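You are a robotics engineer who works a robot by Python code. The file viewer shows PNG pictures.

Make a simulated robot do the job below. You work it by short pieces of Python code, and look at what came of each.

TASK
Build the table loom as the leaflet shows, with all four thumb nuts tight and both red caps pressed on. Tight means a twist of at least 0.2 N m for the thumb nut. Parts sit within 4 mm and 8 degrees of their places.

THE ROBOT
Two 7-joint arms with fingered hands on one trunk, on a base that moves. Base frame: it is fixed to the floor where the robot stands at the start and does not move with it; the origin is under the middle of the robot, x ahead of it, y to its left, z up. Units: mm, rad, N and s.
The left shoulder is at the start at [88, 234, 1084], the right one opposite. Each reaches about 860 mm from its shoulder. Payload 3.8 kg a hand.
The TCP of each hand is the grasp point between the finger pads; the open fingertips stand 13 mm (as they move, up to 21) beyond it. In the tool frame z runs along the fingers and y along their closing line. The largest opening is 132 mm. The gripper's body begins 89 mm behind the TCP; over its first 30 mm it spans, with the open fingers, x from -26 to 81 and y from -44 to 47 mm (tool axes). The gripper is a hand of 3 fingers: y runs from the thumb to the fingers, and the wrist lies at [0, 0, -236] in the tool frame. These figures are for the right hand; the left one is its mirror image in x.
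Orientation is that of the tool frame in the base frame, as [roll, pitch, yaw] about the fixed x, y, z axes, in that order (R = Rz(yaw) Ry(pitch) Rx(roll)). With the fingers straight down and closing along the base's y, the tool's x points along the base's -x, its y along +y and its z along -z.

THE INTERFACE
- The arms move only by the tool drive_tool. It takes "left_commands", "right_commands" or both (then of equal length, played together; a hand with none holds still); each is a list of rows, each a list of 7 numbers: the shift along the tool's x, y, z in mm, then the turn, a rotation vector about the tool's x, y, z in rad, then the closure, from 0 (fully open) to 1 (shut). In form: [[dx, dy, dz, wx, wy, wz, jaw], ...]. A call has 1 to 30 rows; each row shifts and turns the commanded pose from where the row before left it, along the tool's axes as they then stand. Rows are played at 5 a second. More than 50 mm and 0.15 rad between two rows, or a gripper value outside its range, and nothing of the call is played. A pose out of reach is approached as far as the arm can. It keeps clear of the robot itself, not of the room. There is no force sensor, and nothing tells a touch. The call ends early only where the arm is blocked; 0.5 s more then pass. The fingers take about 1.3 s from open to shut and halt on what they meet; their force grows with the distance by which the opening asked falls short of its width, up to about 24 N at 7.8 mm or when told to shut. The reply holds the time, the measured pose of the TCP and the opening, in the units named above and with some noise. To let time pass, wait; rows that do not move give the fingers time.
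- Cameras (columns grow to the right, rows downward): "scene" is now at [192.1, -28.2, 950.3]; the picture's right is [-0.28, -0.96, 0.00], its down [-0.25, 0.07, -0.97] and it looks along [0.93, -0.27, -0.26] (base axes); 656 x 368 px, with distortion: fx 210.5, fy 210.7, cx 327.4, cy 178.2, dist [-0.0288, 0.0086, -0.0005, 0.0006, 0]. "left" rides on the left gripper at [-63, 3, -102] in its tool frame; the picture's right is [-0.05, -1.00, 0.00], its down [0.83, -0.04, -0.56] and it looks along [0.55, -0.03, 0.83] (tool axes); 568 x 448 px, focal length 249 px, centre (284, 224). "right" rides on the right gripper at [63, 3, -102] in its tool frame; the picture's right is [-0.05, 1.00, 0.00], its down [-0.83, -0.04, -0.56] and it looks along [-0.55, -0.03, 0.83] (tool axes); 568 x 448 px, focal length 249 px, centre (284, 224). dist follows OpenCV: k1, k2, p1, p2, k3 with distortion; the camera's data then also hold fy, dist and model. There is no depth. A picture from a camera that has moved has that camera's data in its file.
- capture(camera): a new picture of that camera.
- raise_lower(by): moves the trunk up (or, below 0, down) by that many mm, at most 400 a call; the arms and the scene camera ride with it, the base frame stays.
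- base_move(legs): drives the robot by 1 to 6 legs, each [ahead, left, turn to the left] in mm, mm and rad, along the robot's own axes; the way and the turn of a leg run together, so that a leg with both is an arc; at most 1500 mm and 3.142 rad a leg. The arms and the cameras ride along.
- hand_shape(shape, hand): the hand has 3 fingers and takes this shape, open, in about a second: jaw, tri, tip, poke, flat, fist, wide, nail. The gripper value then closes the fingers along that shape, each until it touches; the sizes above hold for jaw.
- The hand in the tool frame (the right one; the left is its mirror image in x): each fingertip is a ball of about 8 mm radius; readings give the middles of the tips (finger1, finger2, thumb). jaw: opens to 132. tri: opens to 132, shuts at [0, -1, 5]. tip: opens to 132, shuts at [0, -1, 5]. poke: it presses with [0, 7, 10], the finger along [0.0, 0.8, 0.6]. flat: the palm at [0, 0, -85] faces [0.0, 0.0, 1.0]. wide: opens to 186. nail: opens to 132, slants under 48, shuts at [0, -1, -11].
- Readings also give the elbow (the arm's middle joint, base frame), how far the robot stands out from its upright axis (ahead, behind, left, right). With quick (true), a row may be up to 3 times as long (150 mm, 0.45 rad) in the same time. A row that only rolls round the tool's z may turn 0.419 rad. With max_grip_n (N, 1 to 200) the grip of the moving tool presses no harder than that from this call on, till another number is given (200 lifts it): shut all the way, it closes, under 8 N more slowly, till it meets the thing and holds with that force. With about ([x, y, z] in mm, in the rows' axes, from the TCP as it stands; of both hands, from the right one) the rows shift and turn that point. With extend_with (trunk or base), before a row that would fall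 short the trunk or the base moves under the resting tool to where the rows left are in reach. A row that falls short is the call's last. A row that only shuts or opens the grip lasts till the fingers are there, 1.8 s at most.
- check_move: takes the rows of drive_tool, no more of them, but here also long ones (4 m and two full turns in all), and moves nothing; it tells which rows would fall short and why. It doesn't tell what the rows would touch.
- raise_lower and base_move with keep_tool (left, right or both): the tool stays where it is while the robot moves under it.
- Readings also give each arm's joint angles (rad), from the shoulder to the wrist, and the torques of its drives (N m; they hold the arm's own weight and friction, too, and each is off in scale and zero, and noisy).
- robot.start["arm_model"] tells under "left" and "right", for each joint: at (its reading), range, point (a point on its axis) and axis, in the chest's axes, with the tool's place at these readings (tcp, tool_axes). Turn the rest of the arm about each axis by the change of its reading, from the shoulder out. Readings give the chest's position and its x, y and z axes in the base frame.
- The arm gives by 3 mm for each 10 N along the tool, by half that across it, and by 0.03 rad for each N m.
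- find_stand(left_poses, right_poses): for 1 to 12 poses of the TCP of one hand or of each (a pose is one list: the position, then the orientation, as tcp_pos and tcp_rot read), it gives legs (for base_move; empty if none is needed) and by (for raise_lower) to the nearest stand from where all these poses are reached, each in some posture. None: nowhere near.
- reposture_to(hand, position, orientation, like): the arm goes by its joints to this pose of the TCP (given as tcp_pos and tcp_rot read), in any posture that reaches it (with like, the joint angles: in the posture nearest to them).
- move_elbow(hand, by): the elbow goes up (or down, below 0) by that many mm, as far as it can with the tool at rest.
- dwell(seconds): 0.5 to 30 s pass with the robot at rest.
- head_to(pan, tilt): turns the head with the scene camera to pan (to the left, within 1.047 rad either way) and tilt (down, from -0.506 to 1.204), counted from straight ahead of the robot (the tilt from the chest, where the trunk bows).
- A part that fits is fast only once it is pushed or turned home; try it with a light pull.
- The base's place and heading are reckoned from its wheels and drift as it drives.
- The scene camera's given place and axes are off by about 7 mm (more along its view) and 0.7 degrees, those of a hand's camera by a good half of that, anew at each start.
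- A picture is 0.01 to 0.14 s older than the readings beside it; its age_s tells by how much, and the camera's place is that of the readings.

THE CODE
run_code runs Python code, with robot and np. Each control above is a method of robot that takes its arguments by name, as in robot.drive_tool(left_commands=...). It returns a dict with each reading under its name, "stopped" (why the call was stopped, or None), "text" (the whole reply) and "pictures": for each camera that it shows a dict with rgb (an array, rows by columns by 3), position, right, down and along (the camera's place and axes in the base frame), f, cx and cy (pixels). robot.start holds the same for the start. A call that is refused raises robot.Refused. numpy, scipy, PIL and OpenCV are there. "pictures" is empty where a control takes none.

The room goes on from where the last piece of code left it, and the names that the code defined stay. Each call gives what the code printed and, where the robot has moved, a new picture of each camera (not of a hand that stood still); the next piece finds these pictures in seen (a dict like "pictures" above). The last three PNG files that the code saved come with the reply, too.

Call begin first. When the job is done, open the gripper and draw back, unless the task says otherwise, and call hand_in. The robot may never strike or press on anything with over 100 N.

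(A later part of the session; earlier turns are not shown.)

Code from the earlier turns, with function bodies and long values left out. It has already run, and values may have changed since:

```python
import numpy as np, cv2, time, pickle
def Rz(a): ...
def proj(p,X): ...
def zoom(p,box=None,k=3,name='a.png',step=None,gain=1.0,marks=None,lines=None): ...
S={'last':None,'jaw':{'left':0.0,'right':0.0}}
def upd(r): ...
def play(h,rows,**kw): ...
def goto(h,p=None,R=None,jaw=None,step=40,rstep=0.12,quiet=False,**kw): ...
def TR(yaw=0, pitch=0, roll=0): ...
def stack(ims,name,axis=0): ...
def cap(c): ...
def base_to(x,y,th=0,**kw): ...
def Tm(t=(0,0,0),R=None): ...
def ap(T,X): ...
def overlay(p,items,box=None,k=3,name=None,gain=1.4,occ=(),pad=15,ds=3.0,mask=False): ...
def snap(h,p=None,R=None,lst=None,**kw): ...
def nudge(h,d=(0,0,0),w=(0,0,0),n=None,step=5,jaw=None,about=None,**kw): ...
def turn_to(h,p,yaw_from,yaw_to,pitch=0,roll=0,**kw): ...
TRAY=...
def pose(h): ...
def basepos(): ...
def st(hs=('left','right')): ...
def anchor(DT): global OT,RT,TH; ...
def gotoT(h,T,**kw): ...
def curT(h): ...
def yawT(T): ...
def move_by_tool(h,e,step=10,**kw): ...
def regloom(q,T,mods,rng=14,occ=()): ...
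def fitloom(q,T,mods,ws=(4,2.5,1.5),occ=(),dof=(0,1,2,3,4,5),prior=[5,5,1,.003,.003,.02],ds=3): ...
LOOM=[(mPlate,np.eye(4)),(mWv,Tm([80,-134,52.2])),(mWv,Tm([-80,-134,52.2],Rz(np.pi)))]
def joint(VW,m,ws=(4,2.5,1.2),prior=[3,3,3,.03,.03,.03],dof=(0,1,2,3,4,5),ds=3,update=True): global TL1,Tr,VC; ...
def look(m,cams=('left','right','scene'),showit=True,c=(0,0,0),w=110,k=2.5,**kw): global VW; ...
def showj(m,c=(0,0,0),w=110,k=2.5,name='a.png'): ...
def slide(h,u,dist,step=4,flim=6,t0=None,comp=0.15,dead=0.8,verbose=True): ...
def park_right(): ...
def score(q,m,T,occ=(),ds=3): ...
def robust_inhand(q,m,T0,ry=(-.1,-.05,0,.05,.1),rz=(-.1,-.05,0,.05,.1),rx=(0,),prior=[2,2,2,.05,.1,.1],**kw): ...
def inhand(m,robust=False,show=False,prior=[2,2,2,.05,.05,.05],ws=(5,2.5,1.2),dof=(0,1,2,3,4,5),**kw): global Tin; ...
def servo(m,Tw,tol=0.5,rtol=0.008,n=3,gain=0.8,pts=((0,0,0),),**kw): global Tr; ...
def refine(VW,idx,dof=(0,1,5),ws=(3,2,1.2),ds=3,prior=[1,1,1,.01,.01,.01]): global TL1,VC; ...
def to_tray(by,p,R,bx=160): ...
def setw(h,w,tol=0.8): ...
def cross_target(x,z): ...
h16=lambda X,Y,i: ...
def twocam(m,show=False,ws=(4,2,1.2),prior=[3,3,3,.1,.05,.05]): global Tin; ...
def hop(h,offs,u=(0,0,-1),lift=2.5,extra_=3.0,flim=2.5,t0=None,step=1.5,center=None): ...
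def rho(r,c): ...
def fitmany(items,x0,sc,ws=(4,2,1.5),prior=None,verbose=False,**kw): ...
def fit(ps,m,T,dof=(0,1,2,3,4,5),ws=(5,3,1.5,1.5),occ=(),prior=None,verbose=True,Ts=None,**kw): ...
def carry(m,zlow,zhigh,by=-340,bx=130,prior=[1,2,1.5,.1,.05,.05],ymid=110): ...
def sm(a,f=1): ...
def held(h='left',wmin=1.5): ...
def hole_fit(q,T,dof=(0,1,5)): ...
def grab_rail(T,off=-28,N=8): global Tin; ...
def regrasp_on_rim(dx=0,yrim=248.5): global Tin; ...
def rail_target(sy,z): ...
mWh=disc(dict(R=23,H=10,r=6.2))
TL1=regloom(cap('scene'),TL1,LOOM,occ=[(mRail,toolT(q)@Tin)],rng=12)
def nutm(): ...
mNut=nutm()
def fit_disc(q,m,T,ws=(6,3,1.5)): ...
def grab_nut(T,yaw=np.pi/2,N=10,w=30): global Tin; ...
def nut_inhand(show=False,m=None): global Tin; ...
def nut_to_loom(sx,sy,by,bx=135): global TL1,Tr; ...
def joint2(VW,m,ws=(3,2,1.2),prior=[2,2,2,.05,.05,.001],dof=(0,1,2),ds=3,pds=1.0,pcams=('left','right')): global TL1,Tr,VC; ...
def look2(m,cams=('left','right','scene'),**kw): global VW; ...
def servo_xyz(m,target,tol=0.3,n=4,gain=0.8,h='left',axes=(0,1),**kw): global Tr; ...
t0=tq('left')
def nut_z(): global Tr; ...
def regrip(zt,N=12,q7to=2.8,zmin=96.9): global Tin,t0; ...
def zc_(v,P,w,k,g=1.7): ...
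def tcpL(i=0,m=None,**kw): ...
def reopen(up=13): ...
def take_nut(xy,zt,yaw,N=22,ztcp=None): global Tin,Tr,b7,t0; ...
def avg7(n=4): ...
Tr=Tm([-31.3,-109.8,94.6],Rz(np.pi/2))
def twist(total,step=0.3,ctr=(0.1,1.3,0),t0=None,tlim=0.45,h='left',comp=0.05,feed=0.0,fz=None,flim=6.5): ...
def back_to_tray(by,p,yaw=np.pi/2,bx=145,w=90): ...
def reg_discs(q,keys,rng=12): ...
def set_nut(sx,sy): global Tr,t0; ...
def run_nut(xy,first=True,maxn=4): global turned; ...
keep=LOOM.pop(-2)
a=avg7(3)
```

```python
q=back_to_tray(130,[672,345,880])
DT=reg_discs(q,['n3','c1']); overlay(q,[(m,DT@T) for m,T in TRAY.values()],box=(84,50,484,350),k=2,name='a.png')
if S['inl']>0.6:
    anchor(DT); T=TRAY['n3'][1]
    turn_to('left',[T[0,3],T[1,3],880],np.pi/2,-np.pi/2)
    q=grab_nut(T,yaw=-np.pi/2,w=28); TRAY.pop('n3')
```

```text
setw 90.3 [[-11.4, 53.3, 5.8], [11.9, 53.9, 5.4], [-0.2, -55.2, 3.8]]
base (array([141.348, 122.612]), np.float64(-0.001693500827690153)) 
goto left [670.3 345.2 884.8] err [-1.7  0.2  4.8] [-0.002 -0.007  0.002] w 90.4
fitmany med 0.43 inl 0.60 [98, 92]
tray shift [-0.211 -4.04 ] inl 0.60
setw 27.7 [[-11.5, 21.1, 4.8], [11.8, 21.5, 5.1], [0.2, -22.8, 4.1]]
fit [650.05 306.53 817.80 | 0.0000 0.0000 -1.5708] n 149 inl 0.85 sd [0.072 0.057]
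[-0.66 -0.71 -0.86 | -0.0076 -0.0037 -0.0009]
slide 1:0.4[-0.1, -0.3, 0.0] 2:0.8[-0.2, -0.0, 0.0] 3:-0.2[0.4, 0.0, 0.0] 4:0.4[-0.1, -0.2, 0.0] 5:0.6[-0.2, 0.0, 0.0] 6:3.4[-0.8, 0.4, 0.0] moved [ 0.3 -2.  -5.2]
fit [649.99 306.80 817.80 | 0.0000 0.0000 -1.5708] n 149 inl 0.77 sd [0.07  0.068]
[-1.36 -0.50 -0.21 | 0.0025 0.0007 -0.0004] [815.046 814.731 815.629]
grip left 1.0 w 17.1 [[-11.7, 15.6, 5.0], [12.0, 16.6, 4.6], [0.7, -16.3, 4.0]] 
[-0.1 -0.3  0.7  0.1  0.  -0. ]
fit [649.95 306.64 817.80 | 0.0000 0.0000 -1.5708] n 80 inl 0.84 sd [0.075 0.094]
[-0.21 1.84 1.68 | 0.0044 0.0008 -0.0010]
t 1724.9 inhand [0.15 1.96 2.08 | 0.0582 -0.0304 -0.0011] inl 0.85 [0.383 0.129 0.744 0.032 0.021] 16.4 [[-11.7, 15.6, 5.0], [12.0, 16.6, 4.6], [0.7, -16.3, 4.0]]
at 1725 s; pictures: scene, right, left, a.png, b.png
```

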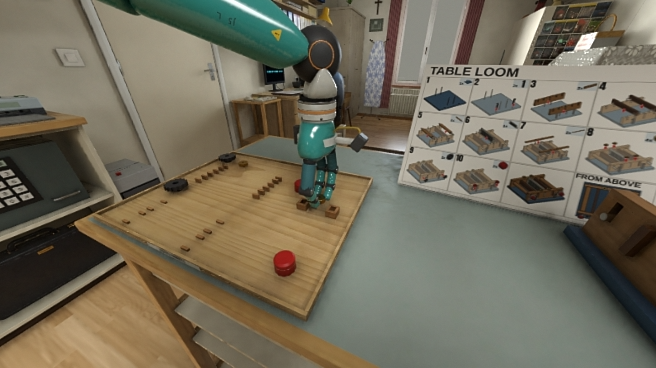

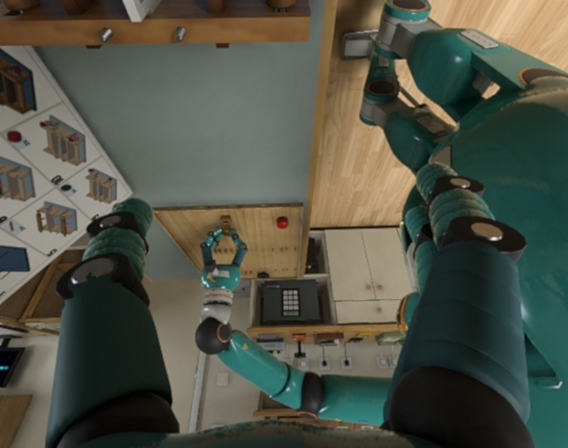

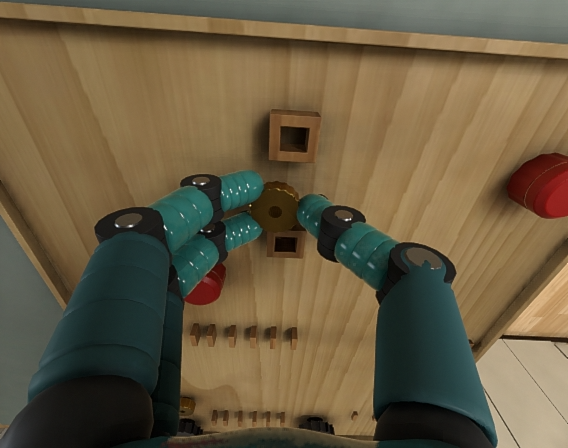

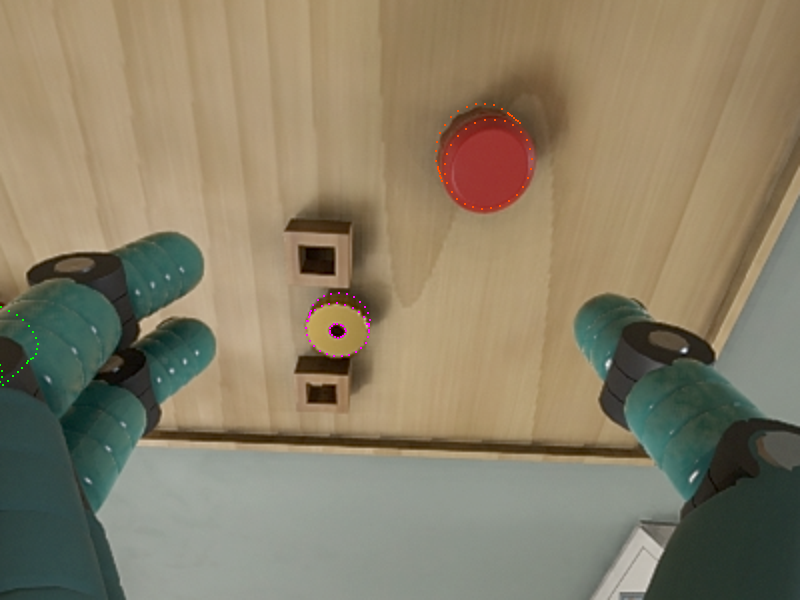

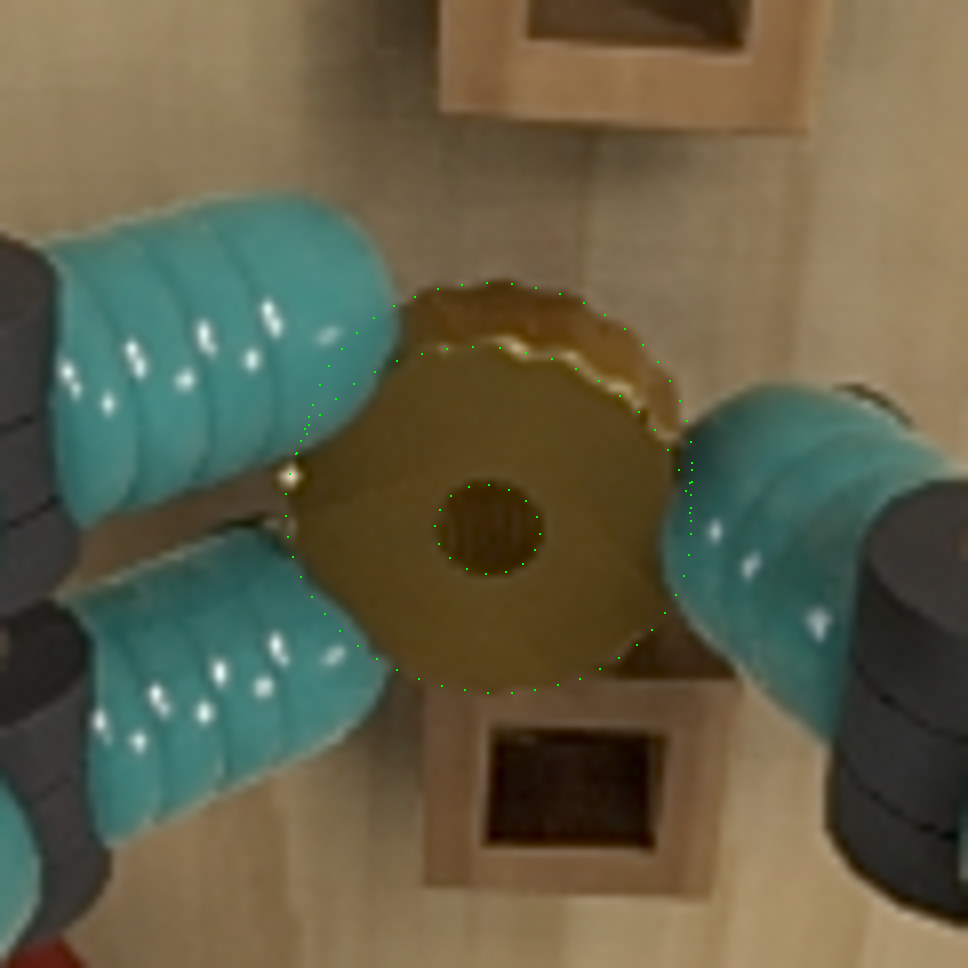

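```python
nudge('left',(0,0,20),step=8); turn_to('left',None,-np.pi/2,np.pi/2); held()
def nut_to_loom(sx,sy,by,bx=135,guess=None):
    global TL1,Tr
    nudge('left',(0,0,20),step=10); held()
    p=pose('left')[0]; b=basepos()[0]; nudge('left',(600-p[0],b[1]+190-p[1],0),step=20); held()
    p=pose('left')[0]; base_to(140,b[1]-(p[1]-40)); held()
    nudge('left',(0,0,952-pose('left')[0][2]),step=15); held()
    base_to(bx,by); held(); upd(robot.head_to(pan=0.35,tilt=0.45))
    TL1=Tm([611,-256,817.4],Rz(-0.028)) if guess is None else guess
    TL1=regloom(cap('scene'),TL1,LOOM,rng=12)
    w=ap(TL1,[32*sx,110*sy,130]); p=pose('left')[0]; nudge('left',w-p,step=12); held()
nut_to_loom(-1,1,-340)
goto('right',[580,-370,985],TR(np.pi/2,0,0.6),quiet=True,step=30)
set_nut(-1,1)
```

```text
base (array([ 135.118, -151.764]), np.float64(-0.012693500827690107)) 
base (array([ 139.173, -337.884]), np.float64(0.0023064991723098505)) 
  loom scene [603.76 -256.38 817.40 | 0.0000 0.0000 -0.0377]
goto right [ 581.  -370.8  988.9] err [ 1.  -0.8  3.9] [ 0.003 -0.01   0.002] w 132.1
t 1747.8 inhand [0.32 1.62 2.28 | 0.0298 -0.0200 -0.0012] inl 0.90 [0.377 0.098 0.645 0.025 0.017] 17.5 [[-12.0, 15.8, 4.6], [12.4, 15.5, 5.2], [0.1, -17.4, 3.8]]
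part [-33.47 110.32 133.75 | 0.0000 0.0000 1.5708] sd [0.133 0.117 0.187] loom [ 605.  -256.2] -0.0409 inl 0.81
part [-30.71 111.55 112.95 | 0.0000 0.0000 1.5708] sd [0.123 0.104 0.172] loom [ 604.9 -256.4] -0.0412 inl 0.81
part [-31.27 110.33 112.07 | 0.0000 0.0000 1.5708] sd [0.128 0.104 0.185] loom [ 604.5 -256.5] -0.0404 inl 0.82
slide 2:2.0[-0.5, 0.2, 0.0] 3:3.2[0.1, 0.6, 0.0] 4:2.0[-0.1, 0.2, 0.0] 6:1.4[0.2, 0.6, 0.0] 8:1.4[0.2, 0.2, 0.0] 9:1.7[0.2, 0.4, 0.0] 10:1.9[0.3, 0.2, 0.0] 12:-0.6[1.8, 1.2, 0.0] 14:2.5[0.9, 0.7, 0.0] 15:7.2[-0.9, 2.6, 0.0] moved [  0.7   1.6 -13.6]
part [-31.38 109.91 98.39 | 0.0000 0.0000 1.5708] sd [0.122 0.097 0.17 ] loom [ 604.3 -256.2] -0.0407 inl 0.81
[0.1 2.1 4.9 0.  0.  0. ]
at 1757 s; pictures: scene, right, left, a.png
```

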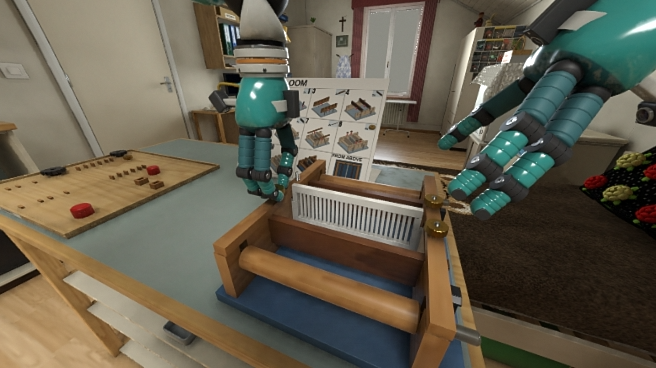

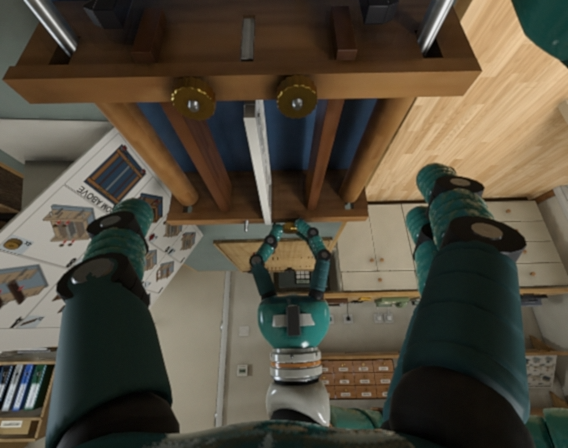

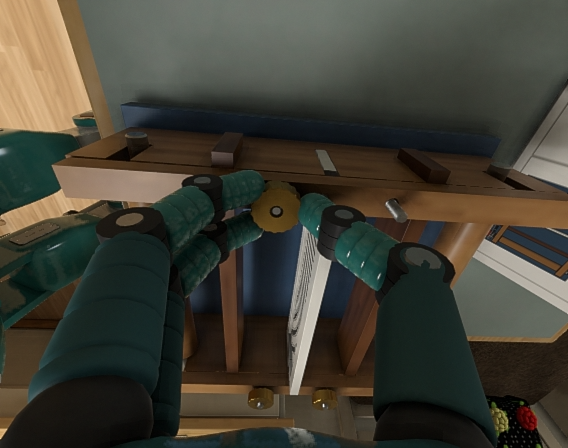

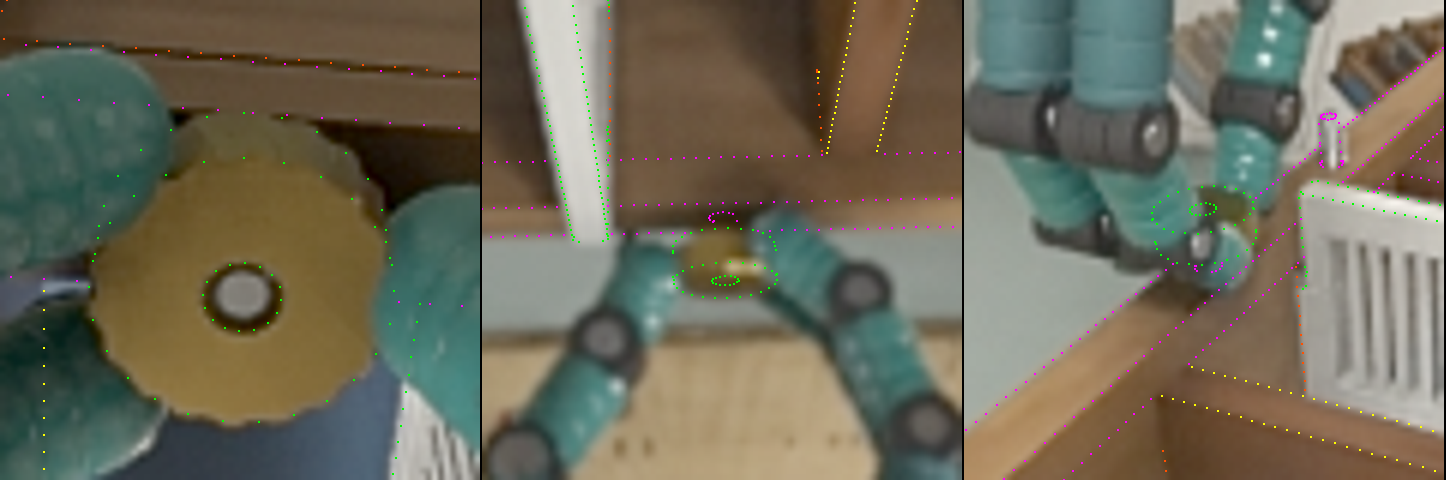

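```python
print(run_nut((-31.4,110),maxn=4))
q=nut_inhand(True)
```

```text
twist 3.84 q7 -2.74 w 15.3 t7 [-11, -9, -8, -10, -10, -11, -12, -10, -12] Fxy [1, 1, 1, 2, 3, 3, 3, 3, 1] Fz [6, 2, 4, 0, 5, 4, 1, 2, 3]
part [-31.74 110.17 98.23 | 0.0000 0.0000 1.5708] sd [0.071 0.141 0.212] loom [ 604.3 -256.7] -0.0396 inl 0.81
take shift [  0.4   0.9 -12.5] tilt [0.024 0.005]
grip left 1.0 w 15.8 [[-12.4, 16.0, 5.6], [12.2, 16.3, 5.0], [0.4, -17.5, 3.7]] 
base7 [-0.12 -0.13 -0.09 -0.07] F before/after [0.2 0.2 0.2] [-0.1  0.5 -0.1]
twist 5.45 q7 -2.75 w 15.0 t7 [-5, -6, -5, -8, -3, -6, -1, -6, -7, -6, -4, 0, 0] Fxy [4, 4, 4, 4, 2, 3, 1, 4, 3, 3, 3, 1, 1] Fz [-1, -1, -1, -1, -3, -3, -4, -5, -3, -4, -4, -5, -4]
turned 9.3
part [-31.81 110.10 97.45 | 0.0000 0.0000 1.5708] sd [0.077 0.139 0.221] loom [ 604.9 -256.6] -0.0406 inl 0.80
take shift [  1.1   0.3 -14. ] tilt [0.001 0.002]
grip left 1.0 w 16.3 [[-11.8, 15.6, 5.2], [12.4, 14.5, 5.6], [0.2, -15.6, 4.1]] 
base7 [-0.14 -0.12 -0.1  -0.04] F before/after [-0.3  0.4  1.4] [ 2.7  0.5 -5. ]
twist 5.45 q7 -2.73 w 15.6 t7 [-6, -5, -3, -2, -6, -9, -6, -4, -7, -8, -4, -4, -3] Fxy [3, 2, 3, 4, 0, 0, 1, 2, 1, 2, 2, 2, 2] Fz [-3, -4, -3, -4, -4, -5, -4, -5, -5, -4, -8, -5, -7]
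turned 14.7
part [-31.74 110.09 96.51 | 0.0000 0.0000 1.5708] sd [0.081 0.143 0.25 ] loom [ 604.6 -256.3] -0.0402 inl 0.81
take shift [  0.    1.1 -14.1] tilt [-0.005 -0.001]
grip left 1.0 w 16.5 [[-11.5, 15.3, 5.4], [11.7, 16.0, 5.4], [0.0, -15.6, 4.2]] 
base7 [-0.05 -0.14 -0.07 -0.07] F before/after [ 0.7 -0.2 -1.1] [ 0.8 -0.  -1.8]
twist 5.45 q7 -2.72 w 15.4 t7 [-8, -6, -8, 4, -10, -11, -7, -10, -5, -4, 1, 1, -9] Fxy [1, 4, 5, 4, 4, 4, 3, 4, 4, 3, 3, 4, 2] Fz [-2, -2, -3, -5, -3, -5, -2, -4, -4, -4, -5, -4, -5]
turned 20.2
part [-31.76 110.13 95.77 | 0.0000 0.0000 1.5708] sd [0.073 0.13  0.209] loom [ 604.6 -256.2] -0.0400 inl 0.80
take shift [  0.3   1.1 -13.6] tilt [-0.001 -0.002]
grip left 1.0 w 15.7 [[-12.0, 15.8, 5.5], [12.5, 16.3, 4.7], [0.6, -16.0, 4.3]] 
base7 [-0.16 -0.12 -0.1  -0.17] F before/after [-0.5  0.7 -0.1] [-0.4 -0.1 -1.5]
twist 5.45 q7 -2.72 w 15.0 t7 [2, 2, -6, 4, -2, -1, -2, -5, -4, -6, -1, -4, -3, 4, 2, -2, 4, 1, -3, -4, -3, -3, 1, -4, 6, -4, -3, 4, -3, -6, -5, -5, -8, 1, -5, 0, -7] Fxy [1, 0, 2, 0, 2, 0, 1, 0, 0, 0, 1, 1, 2, 2, 2, 3, 3, 2, 1, 1, 1, 1, 3, 1, 1, 3, 3, 1, 3, 2, 3, 1, 3, 1, 0, 1, 2] Fz [-3, -4, -6, -6, -4, -4, -6, -4, -4, -4, -4, -4, -4, -5, -2, -1, -1, -3, -3, -1, -2, -1, -3, -4, -2, -4, -4, -1, -1, -1, -1, -1, -2, -1, -4, -4, -4]
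turned 25.6
False
t 1866.6 inhand [0.27 1.35 2.32 | -0.0457 0.0113 0.0000] inl 0.82 [0.422 0.166 0.807 0.037 0.019] 15.0 [[-11.6, 13.3, 5.4], [12.4, 14.6, 4.3], [0.1, -15.1, 4.3]]
at 1867 s; pictures: scene, left, b.png
```

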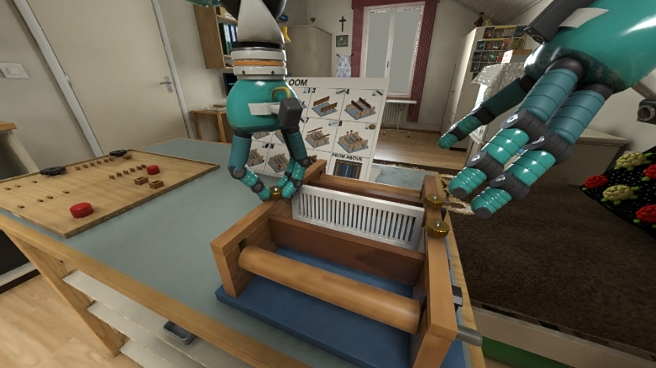

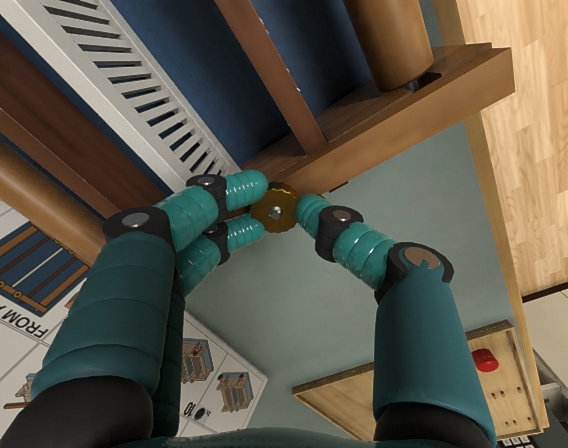

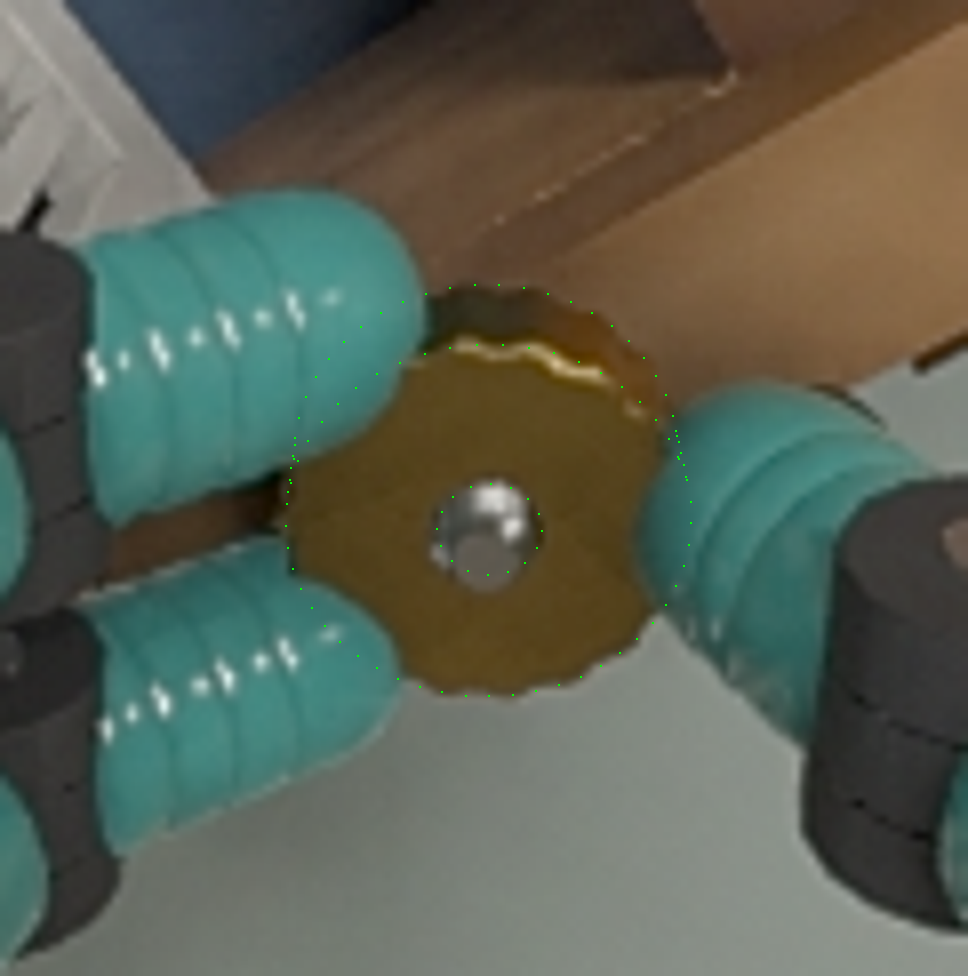

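```python
def tighten(xy,windows,goal=0.35,maxn=4):
    for k in range(maxn):
        y0,ln=windows[k%len(windows)]; reopen()
        take_nut(xy,94.7,y0,N=20,ztcp=97.1)
        L=twist(ln,step=0.1,t0=t0,tlim=goal,comp=0.05)
        if L[-1,0]<ln-0.01 or abs(L[-1,1])>goal:
            a=avg7(3)-t0[6]; print('held',a)
            if np.hypot(*L[-1,2:4])<6.5 and a.mean()<-0.3: return True
    return False
q7=S['last']['left_joint angles'][6]
print(tighten((-31.6,110.1),[(3.1,1.5),(0.75,1.6)]))
q=nut_inhand(True); a=avg7(3); play('left',[[0,0,0,0,0,0,1-27/132.]]*2); b=avg7(3); print(a,b,a.mean()-b.mean())
```

```text
part [-31.94 110.33 95.03 | 0.0000 0.0000 1.5708] sd [0.097 0.146 0.233] loom [ 604.1 -256.6] -0.0409 inl 0.76
take shift [  1.1   2.1 -12.7] tilt [-0.002  0.001]
grip left 1.0 w 15.9 [[-12.8, 15.8, 5.0], [11.5, 16.3, 4.9], [-0.4, -16.7, 4.5]] 
base7 [-0.14 -0.14 -0.04 -0.16] F before/after [-0.2 -0.2 -0.5] [-0.3 -1.2 -3.3]
twist 1.50 q7 1.10 w 16.3 t7 [-8, -5, -13, -13, -16, -13, -10, -18, -20, -9, -12, -19, -21, -21, -22] Fxy [1, 3, 1, 2, 1, 3, 2, 1, 1, 1, 3, 3, 3, 2, 3] Fz [-5, -9, -5, -5, -5, -5, -5, -4, -5, -9, -12, -12, -13, -13, -13]
part [-31.53 110.12 94.93 | 0.0000 0.0000 1.5708] sd [0.105 0.096 0.188] loom [ 604.2 -256.9] -0.0413 inl 0.78
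take shift [  1.1  -2.1 -13.3] tilt [ 0.004 -0.003]
grip left 1.0 w 19.1 [[-11.9, 15.6, 4.4], [11.2, 17.2, 3.9], [-0.4, -15.3, 3.1]] 
base7 [-0.13 -0.16 -0.06 -0.04] F before/after [-0.5  0.2  2.8] [0.4 0.9 0.6]
twist 1.00 q7 -0.73 w 17.4 t7 [-6, -11, -14, -23, -29, -31, -28, -29, -20, -36] Fxy [2, 3, 2, 5, 4, 5, 4, 4, 4, 4] Fz [1, -2, -3, -1, 0, 0, -2, 0, 0, 0]
held [-0.302 -0.323 -0.343]
True
t 1901.9 inhand [-0.88 2.03 4.03 | 0.0060 -0.0384 0.0000] inl 0.81 [0.354 0.098 0.689 0.025 0.017] 17.0 [[-11.5, 16.3, 5.2], [11.9, 14.1, 5.3], [0.1, -15.0, 3.2]]
[-0.41 -0.41 -0.4 ] [-0.11 -0.11 -0.12] -0.29333333333333333
at 1906 s; pictures: scene, left, b.png
```

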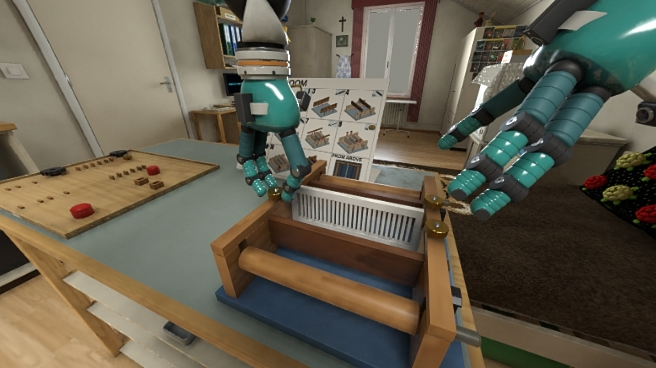

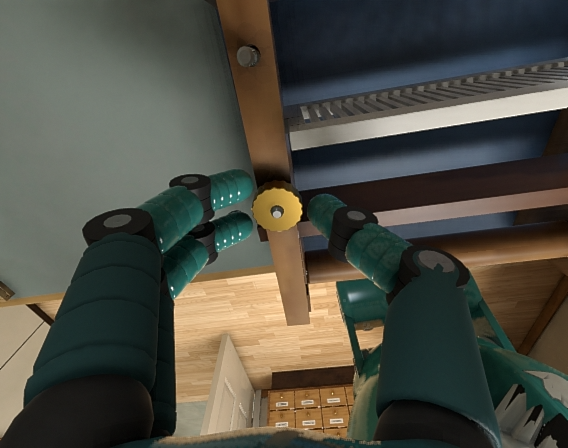

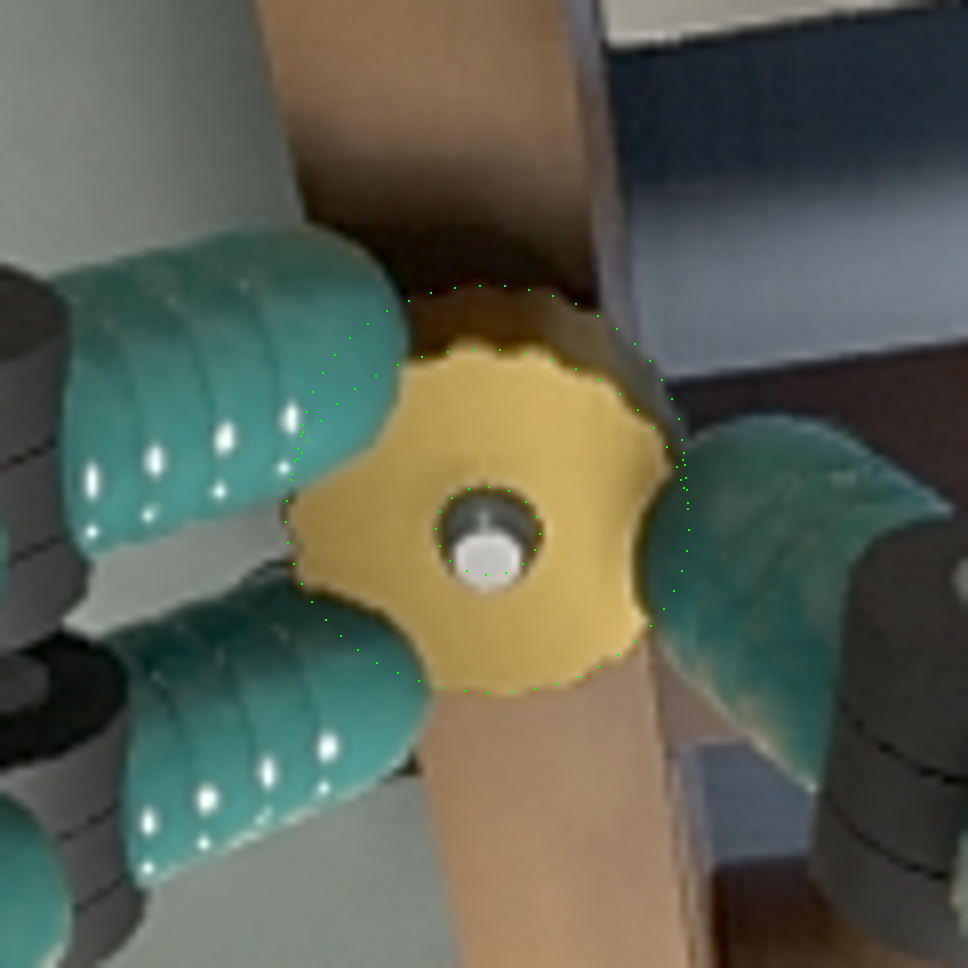

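```python
nudge('left',(0,0,45),step=10); LOOM.append((mNut,Tm([-31.7,110.1,94.6],Rz(np.pi/2))))
TLg=TL1.copy()
q=back_to_tray(350,[735,610,885],bx=150)
DT=reg_discs(q,['n1'],rng=16); overlay(q,[(m,DT@T) for m,T in TRAY.values()],box=(84,0,484,350),k=3,name='a.png'); st('left')
```

```text
setw 90.6 [[-12.5, 53.3, 6.0], [12.0, 53.6, 5.2], [0.4, -53.2, 4.1]]
base (array([149.437, 337.79 ]), np.float64(0.004306499172309852)) 
goto left [736.3 608.8 890. ] err [ 1.3 -1.2  5. ] [ 0.006 -0.01  -0.001] w 90.6
tray shift [ 9.112 -4.52 ] inl 0.87
left [736.3 608.8 890.5] x [-0.001 -1.    -0.006] z [ 0.01   0.006 -1.   ] w 90.6 jaw q [1.6, 0.841, -1.703, 1.044, -1.281, 1.236, 0.469] elb [ 468.  709. 1216.]
t 1926.5 base [149.5 337.6] 0.004 trunk [-483.0, -2.0]
at 1926 s; pictures: scene, right, left, a.png
```

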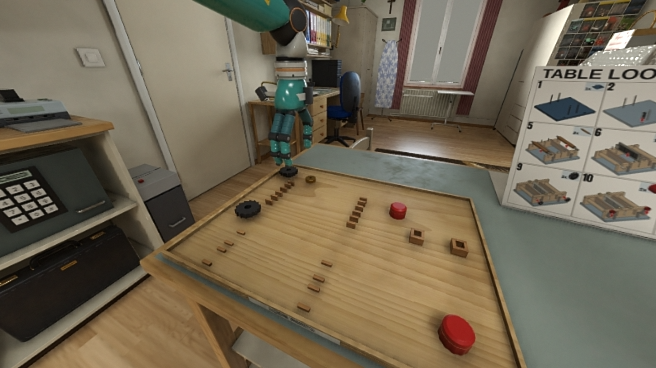

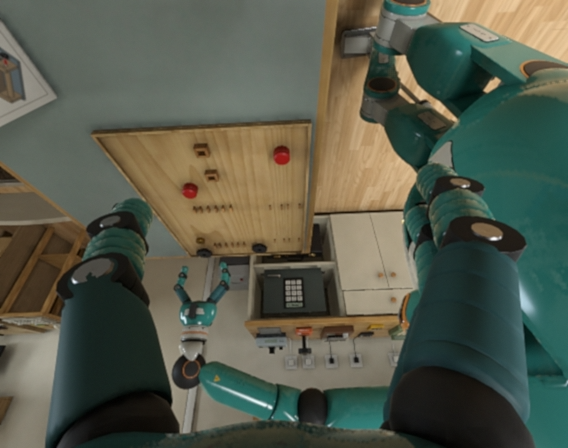

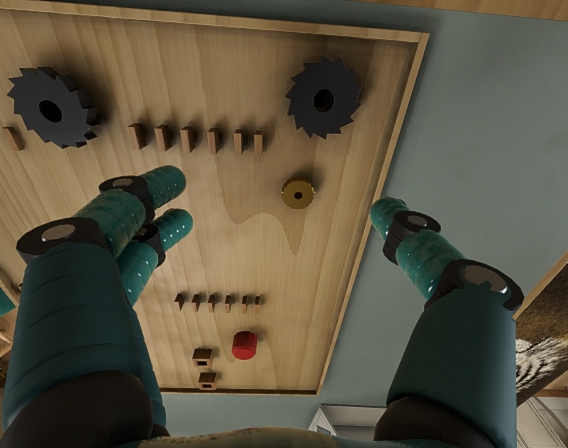

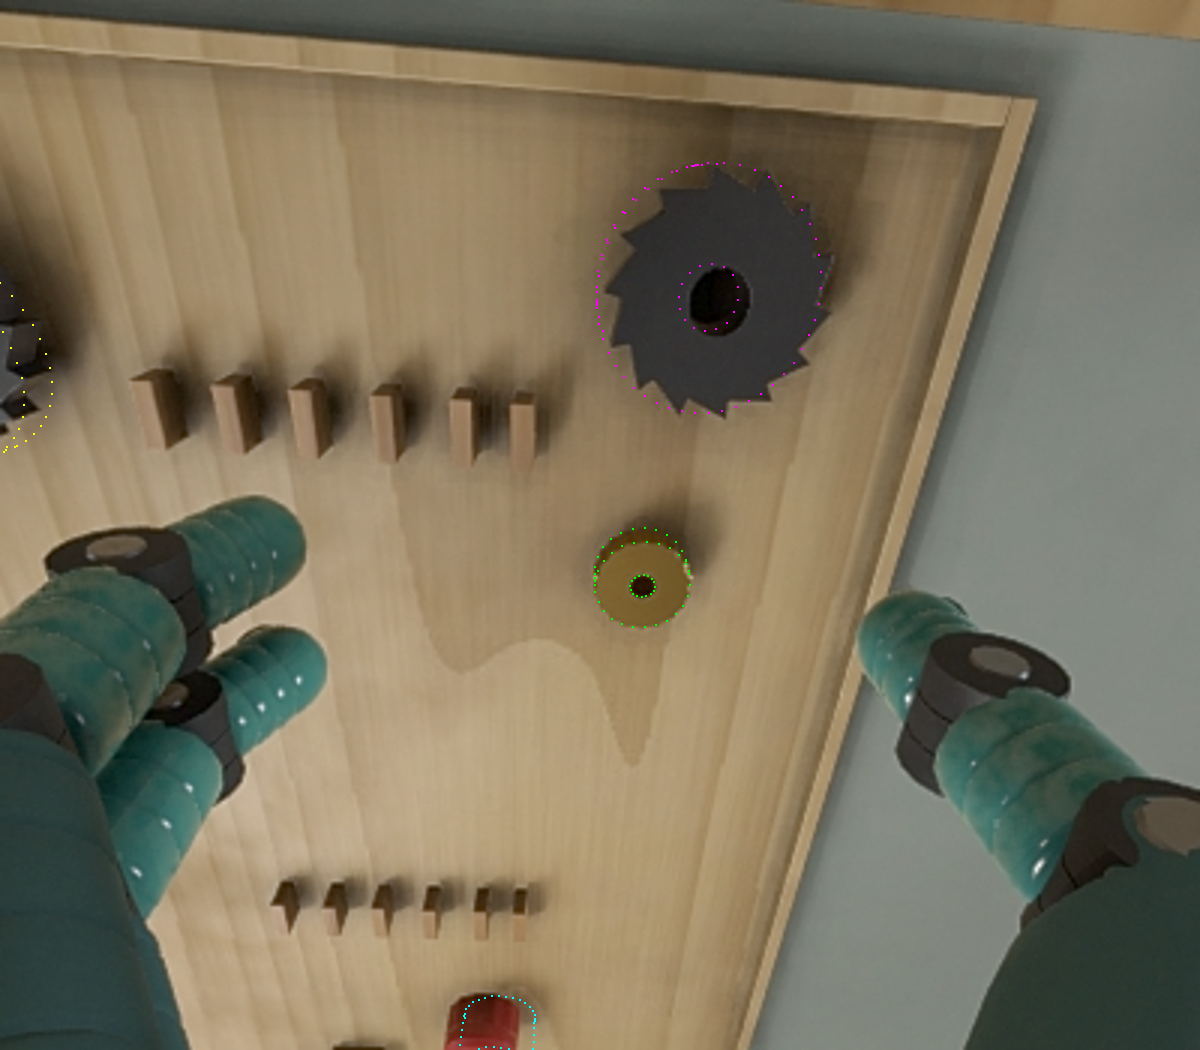

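```python
Tn1=fit_disc(q,mNut,DT@TRAY['n1'][1])
w2=ap(DT,TRAY['w2'][1][:3,3]); VWh=[]
snap('left',[w2[0],w2[1]-25,870],TR(np.pi/2),VWh)
snap('left',[w2[0],w2[1]+25,855],TR(np.pi/2),VWh)
snap('left',[w2[0]-5,w2[1]+70,850],TR(np.pi/2,0,-0.5),VWh)
snap('left',[w2[0]-5,w2[1]+85,842],TR(np.pi/2,0,-0.8),VWh)
stack([stack([zoom(v,np.r_[proj(v,w2-[0,0,5])-55,proj(v,w2-[0,0,5])+55],6,None,gain=2.2) for v in vs],None,1) for vs in (VWh[:2],VWh[2:])],'a.png')
goto('left',[w2[0],w2[1]+40,890],TR(np.pi/2),quiet=True)
```

```text
fit [752.00 583.03 817.80 | 0.0000 0.0000 0.0000] n 144 inl 0.84 sd [0.087 0.089]
goto left [587.8 608.2 872.3] err [-3.5  1.3  2.3] [-0.006 -0.004 -0.001] w 90.6
at 1935 s; pictures: scene, left, a.png
```

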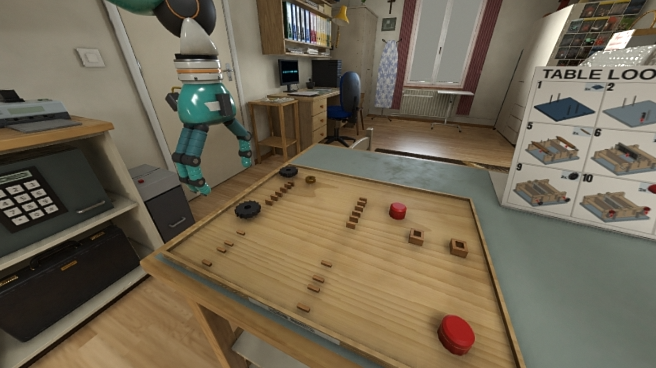

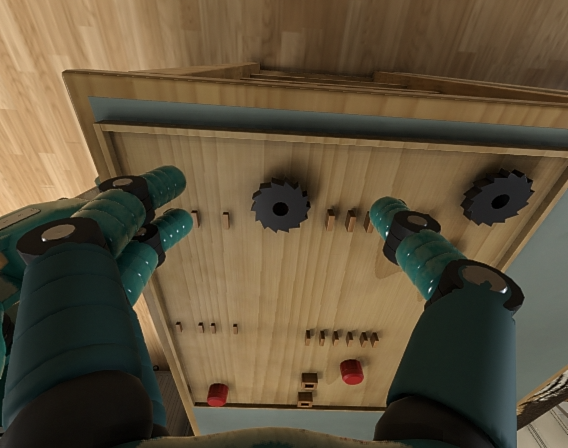

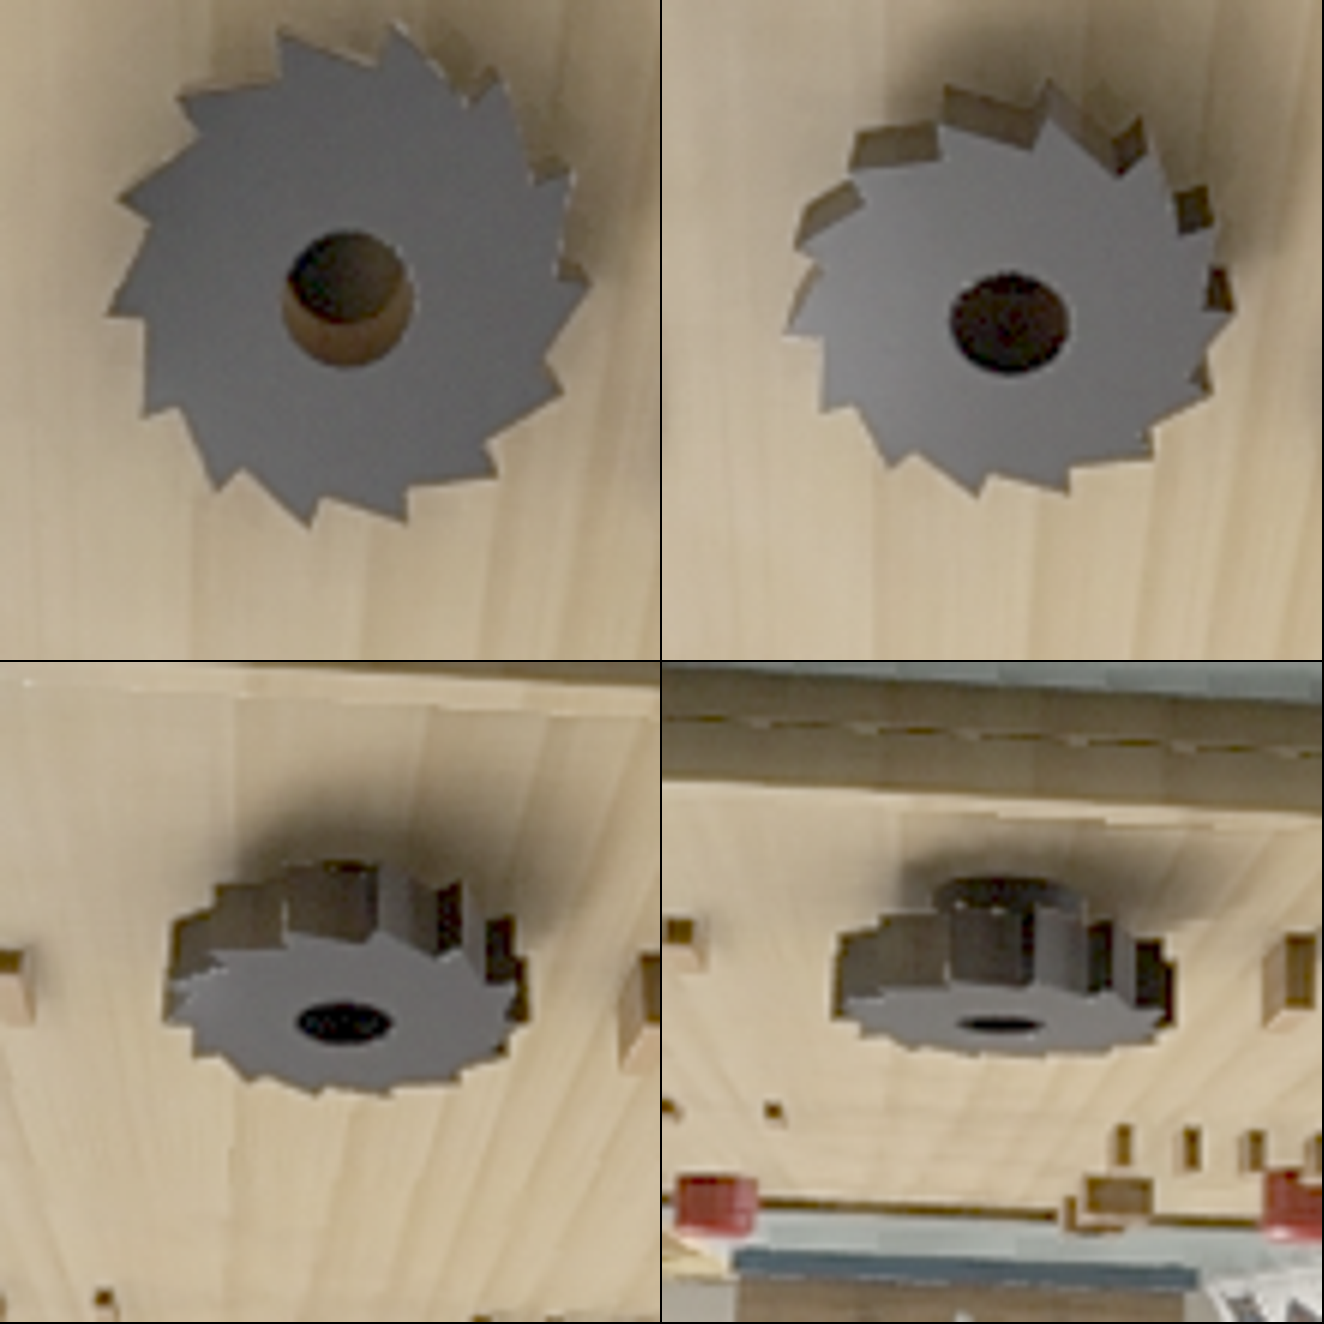

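```python
goto('left',[Tn1[0,3]-10,Tn1[1,3],885],TR(np.pi/2),quiet=True)
q=grab_nut(Tn1,w=28); TRAY.pop('n1'); st('left')
TRAY['w1']=(mWh,DT@TRAY['w1'][1]); TRAY['w2']=(mWh,DT@TRAY['w2'][1])
```

```text
setw 28.2 [[-12.7, 21.5, 5.0], [12.6, 22.3, 4.8], [0.2, -22.7, 3.8]]
fit [751.53 582.97 817.80 | 0.0000 0.0000 1.5708] n 127 inl 0.84 sd [0.079 0.067]
[0.86 1.38 0.00 | -0.0025 -0.0008 0.0011]
slide 1:-0.6[-0.4, -0.9, 0.0] 2:0.4[-0.7, -0.1, 0.0] 3:-0.6[-0.4, -0.1, 0.0] 4:-0.4[-0.4, -0.6, 0.0] 5:-0.1[-0.4, -0.9, 0.0] 6:0.0[-0.3, -0.7, 0.0] 7:2.3[-0.4, -1.3, 0.0] 8:5.1[-0.7, -0.6, 0.0] moved [-1.1  2.1 -6.5]
fit [751.98 582.77 817.80 | 0.0000 0.0000 1.5708] n 145 inl 0.72 sd [0.07  0.063]
[0.22 -1.61 0.31 | 0.0000 -0.0017 0.0015] [815.186 815.527 816.506]
grip left 1.0 w 19.3 [[-12.1, 16.3, 5.1], [11.9, 16.9, 5.5], [-0.4, -17.0, 3.9]] 
[-1.7 -0.9  6.6  0.   0.  -0. ]
fit [751.84 582.06 817.80 | 0.0000 0.0000 1.5708] n 80 inl 0.86 sd [0.077 0.085]
[0.56 2.05 2.36 | -0.0019 -0.0027 0.0006]
t 1951.9 inhand [0.34 2.16 2.03 | 0.0304 -0.0358 0.0007] inl 0.90 [0.393 0.079 0.682 0.023 0.017] 17.5 [[-12.1, 16.3, 5.1], [11.9, 16.9, 5.5], [-0.4, -15.5, 3.7]]
left [754.5 581.5 832.9] x [ 0.002 -1.     0.   ] z [ 0.002  0.    -1.   ] w 17.5 jaw q [1.513, 0.646, -1.7, 0.775, -1.262, 1.204, 0.382] elb [ 484.  661. 1165.]
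t 1951.9 base [149.5 337.6] 0.004 trunk [-483.0, -2.0]
at 1952 s; pictures: scene, left, b.png
```

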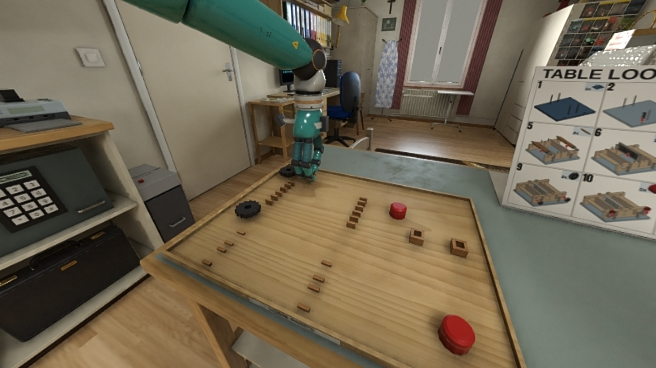

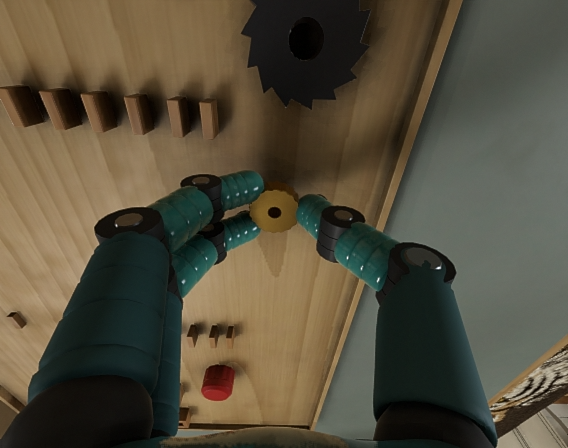

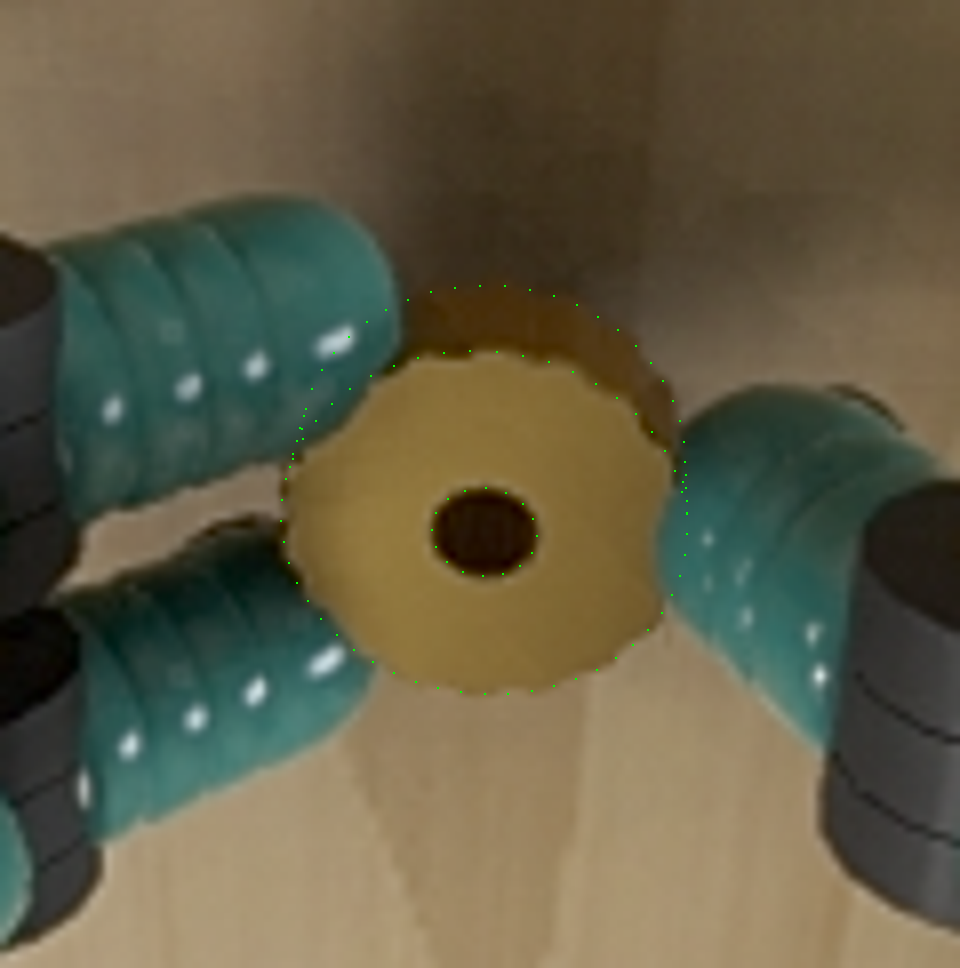

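```python
nut_to_loom(1,1,-340,bx=140,guess=TLg)
goto('right',[635,-370,985],TR(np.pi/2,0,0.6),quiet=True,step=30)
set_nut(1,1)
```

```text
base (array([ 132.982, -140.639]), np.float64(-0.006693500827690102)) 
base (array([ 145.017, -335.815]), np.float64(-0.001693500827690153)) 
  loom scene [601.83 -259.30 817.40 | 0.0000 0.0000 -0.0451]
t 1970.6 inhand [-0.11 1.90 1.53 | 0.0095 -0.0184 0.0006] inl 0.94 [0.332 0.096 0.568 0.028 0.019] 17.6 [[-12.1, 16.3, 5.1], [12.9, 17.3, 5.4], [-0.4, -15.5, 3.7]]
part [29.87 109.09 133.85 | 0.0000 0.0000 1.5708] sd [0.135 0.111 0.18 ] loom [ 602.6 -258.9] -0.0480 inl 0.78
part [31.81 109.28 111.64 | 0.0000 0.0000 1.5708] sd [0.145 0.107 0.208] loom [ 602.7 -259.2] -0.0475 inl 0.79
part [32.72 109.70 111.54 | 0.0000 0.0000 1.5708] sd [0.138 0.107 0.201] loom [ 602.7 -259.1] -0.0473 inl 0.79
slide 2:-0.4[-0.3, 0.6, 0.0] 3:-0.9[0.3, 0.2, 0.0] 4:-0.2[-0.4, 0.3, 0.0] 6:0.9[-0.7, 0.4, 0.0] 8:-0.6[0.2, -1.3, 0.0] 9:0.5[-0.1, 0.0, 0.0] 10:0.4[0.1, 0.0, 0.0] 12:0.3[-0.3, 0.3, 0.0] 14:3.7[-0.7, 0.3, 0.0] 15:4.9[0.2, -1.3, 0.0] moved [ -1.5  -0.1 -12.7]
part [32.53 110.34 98.70 | 0.0000 0.0000 1.5708] sd [0.15  0.107 0.216] loom [ 602.7 -258.9] -0.0471 inl 0.78
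[ 0.5 -1.1  3.9 -0.   0.  -0. ]
at 1981 s; pictures: scene, right, left, a.png
```

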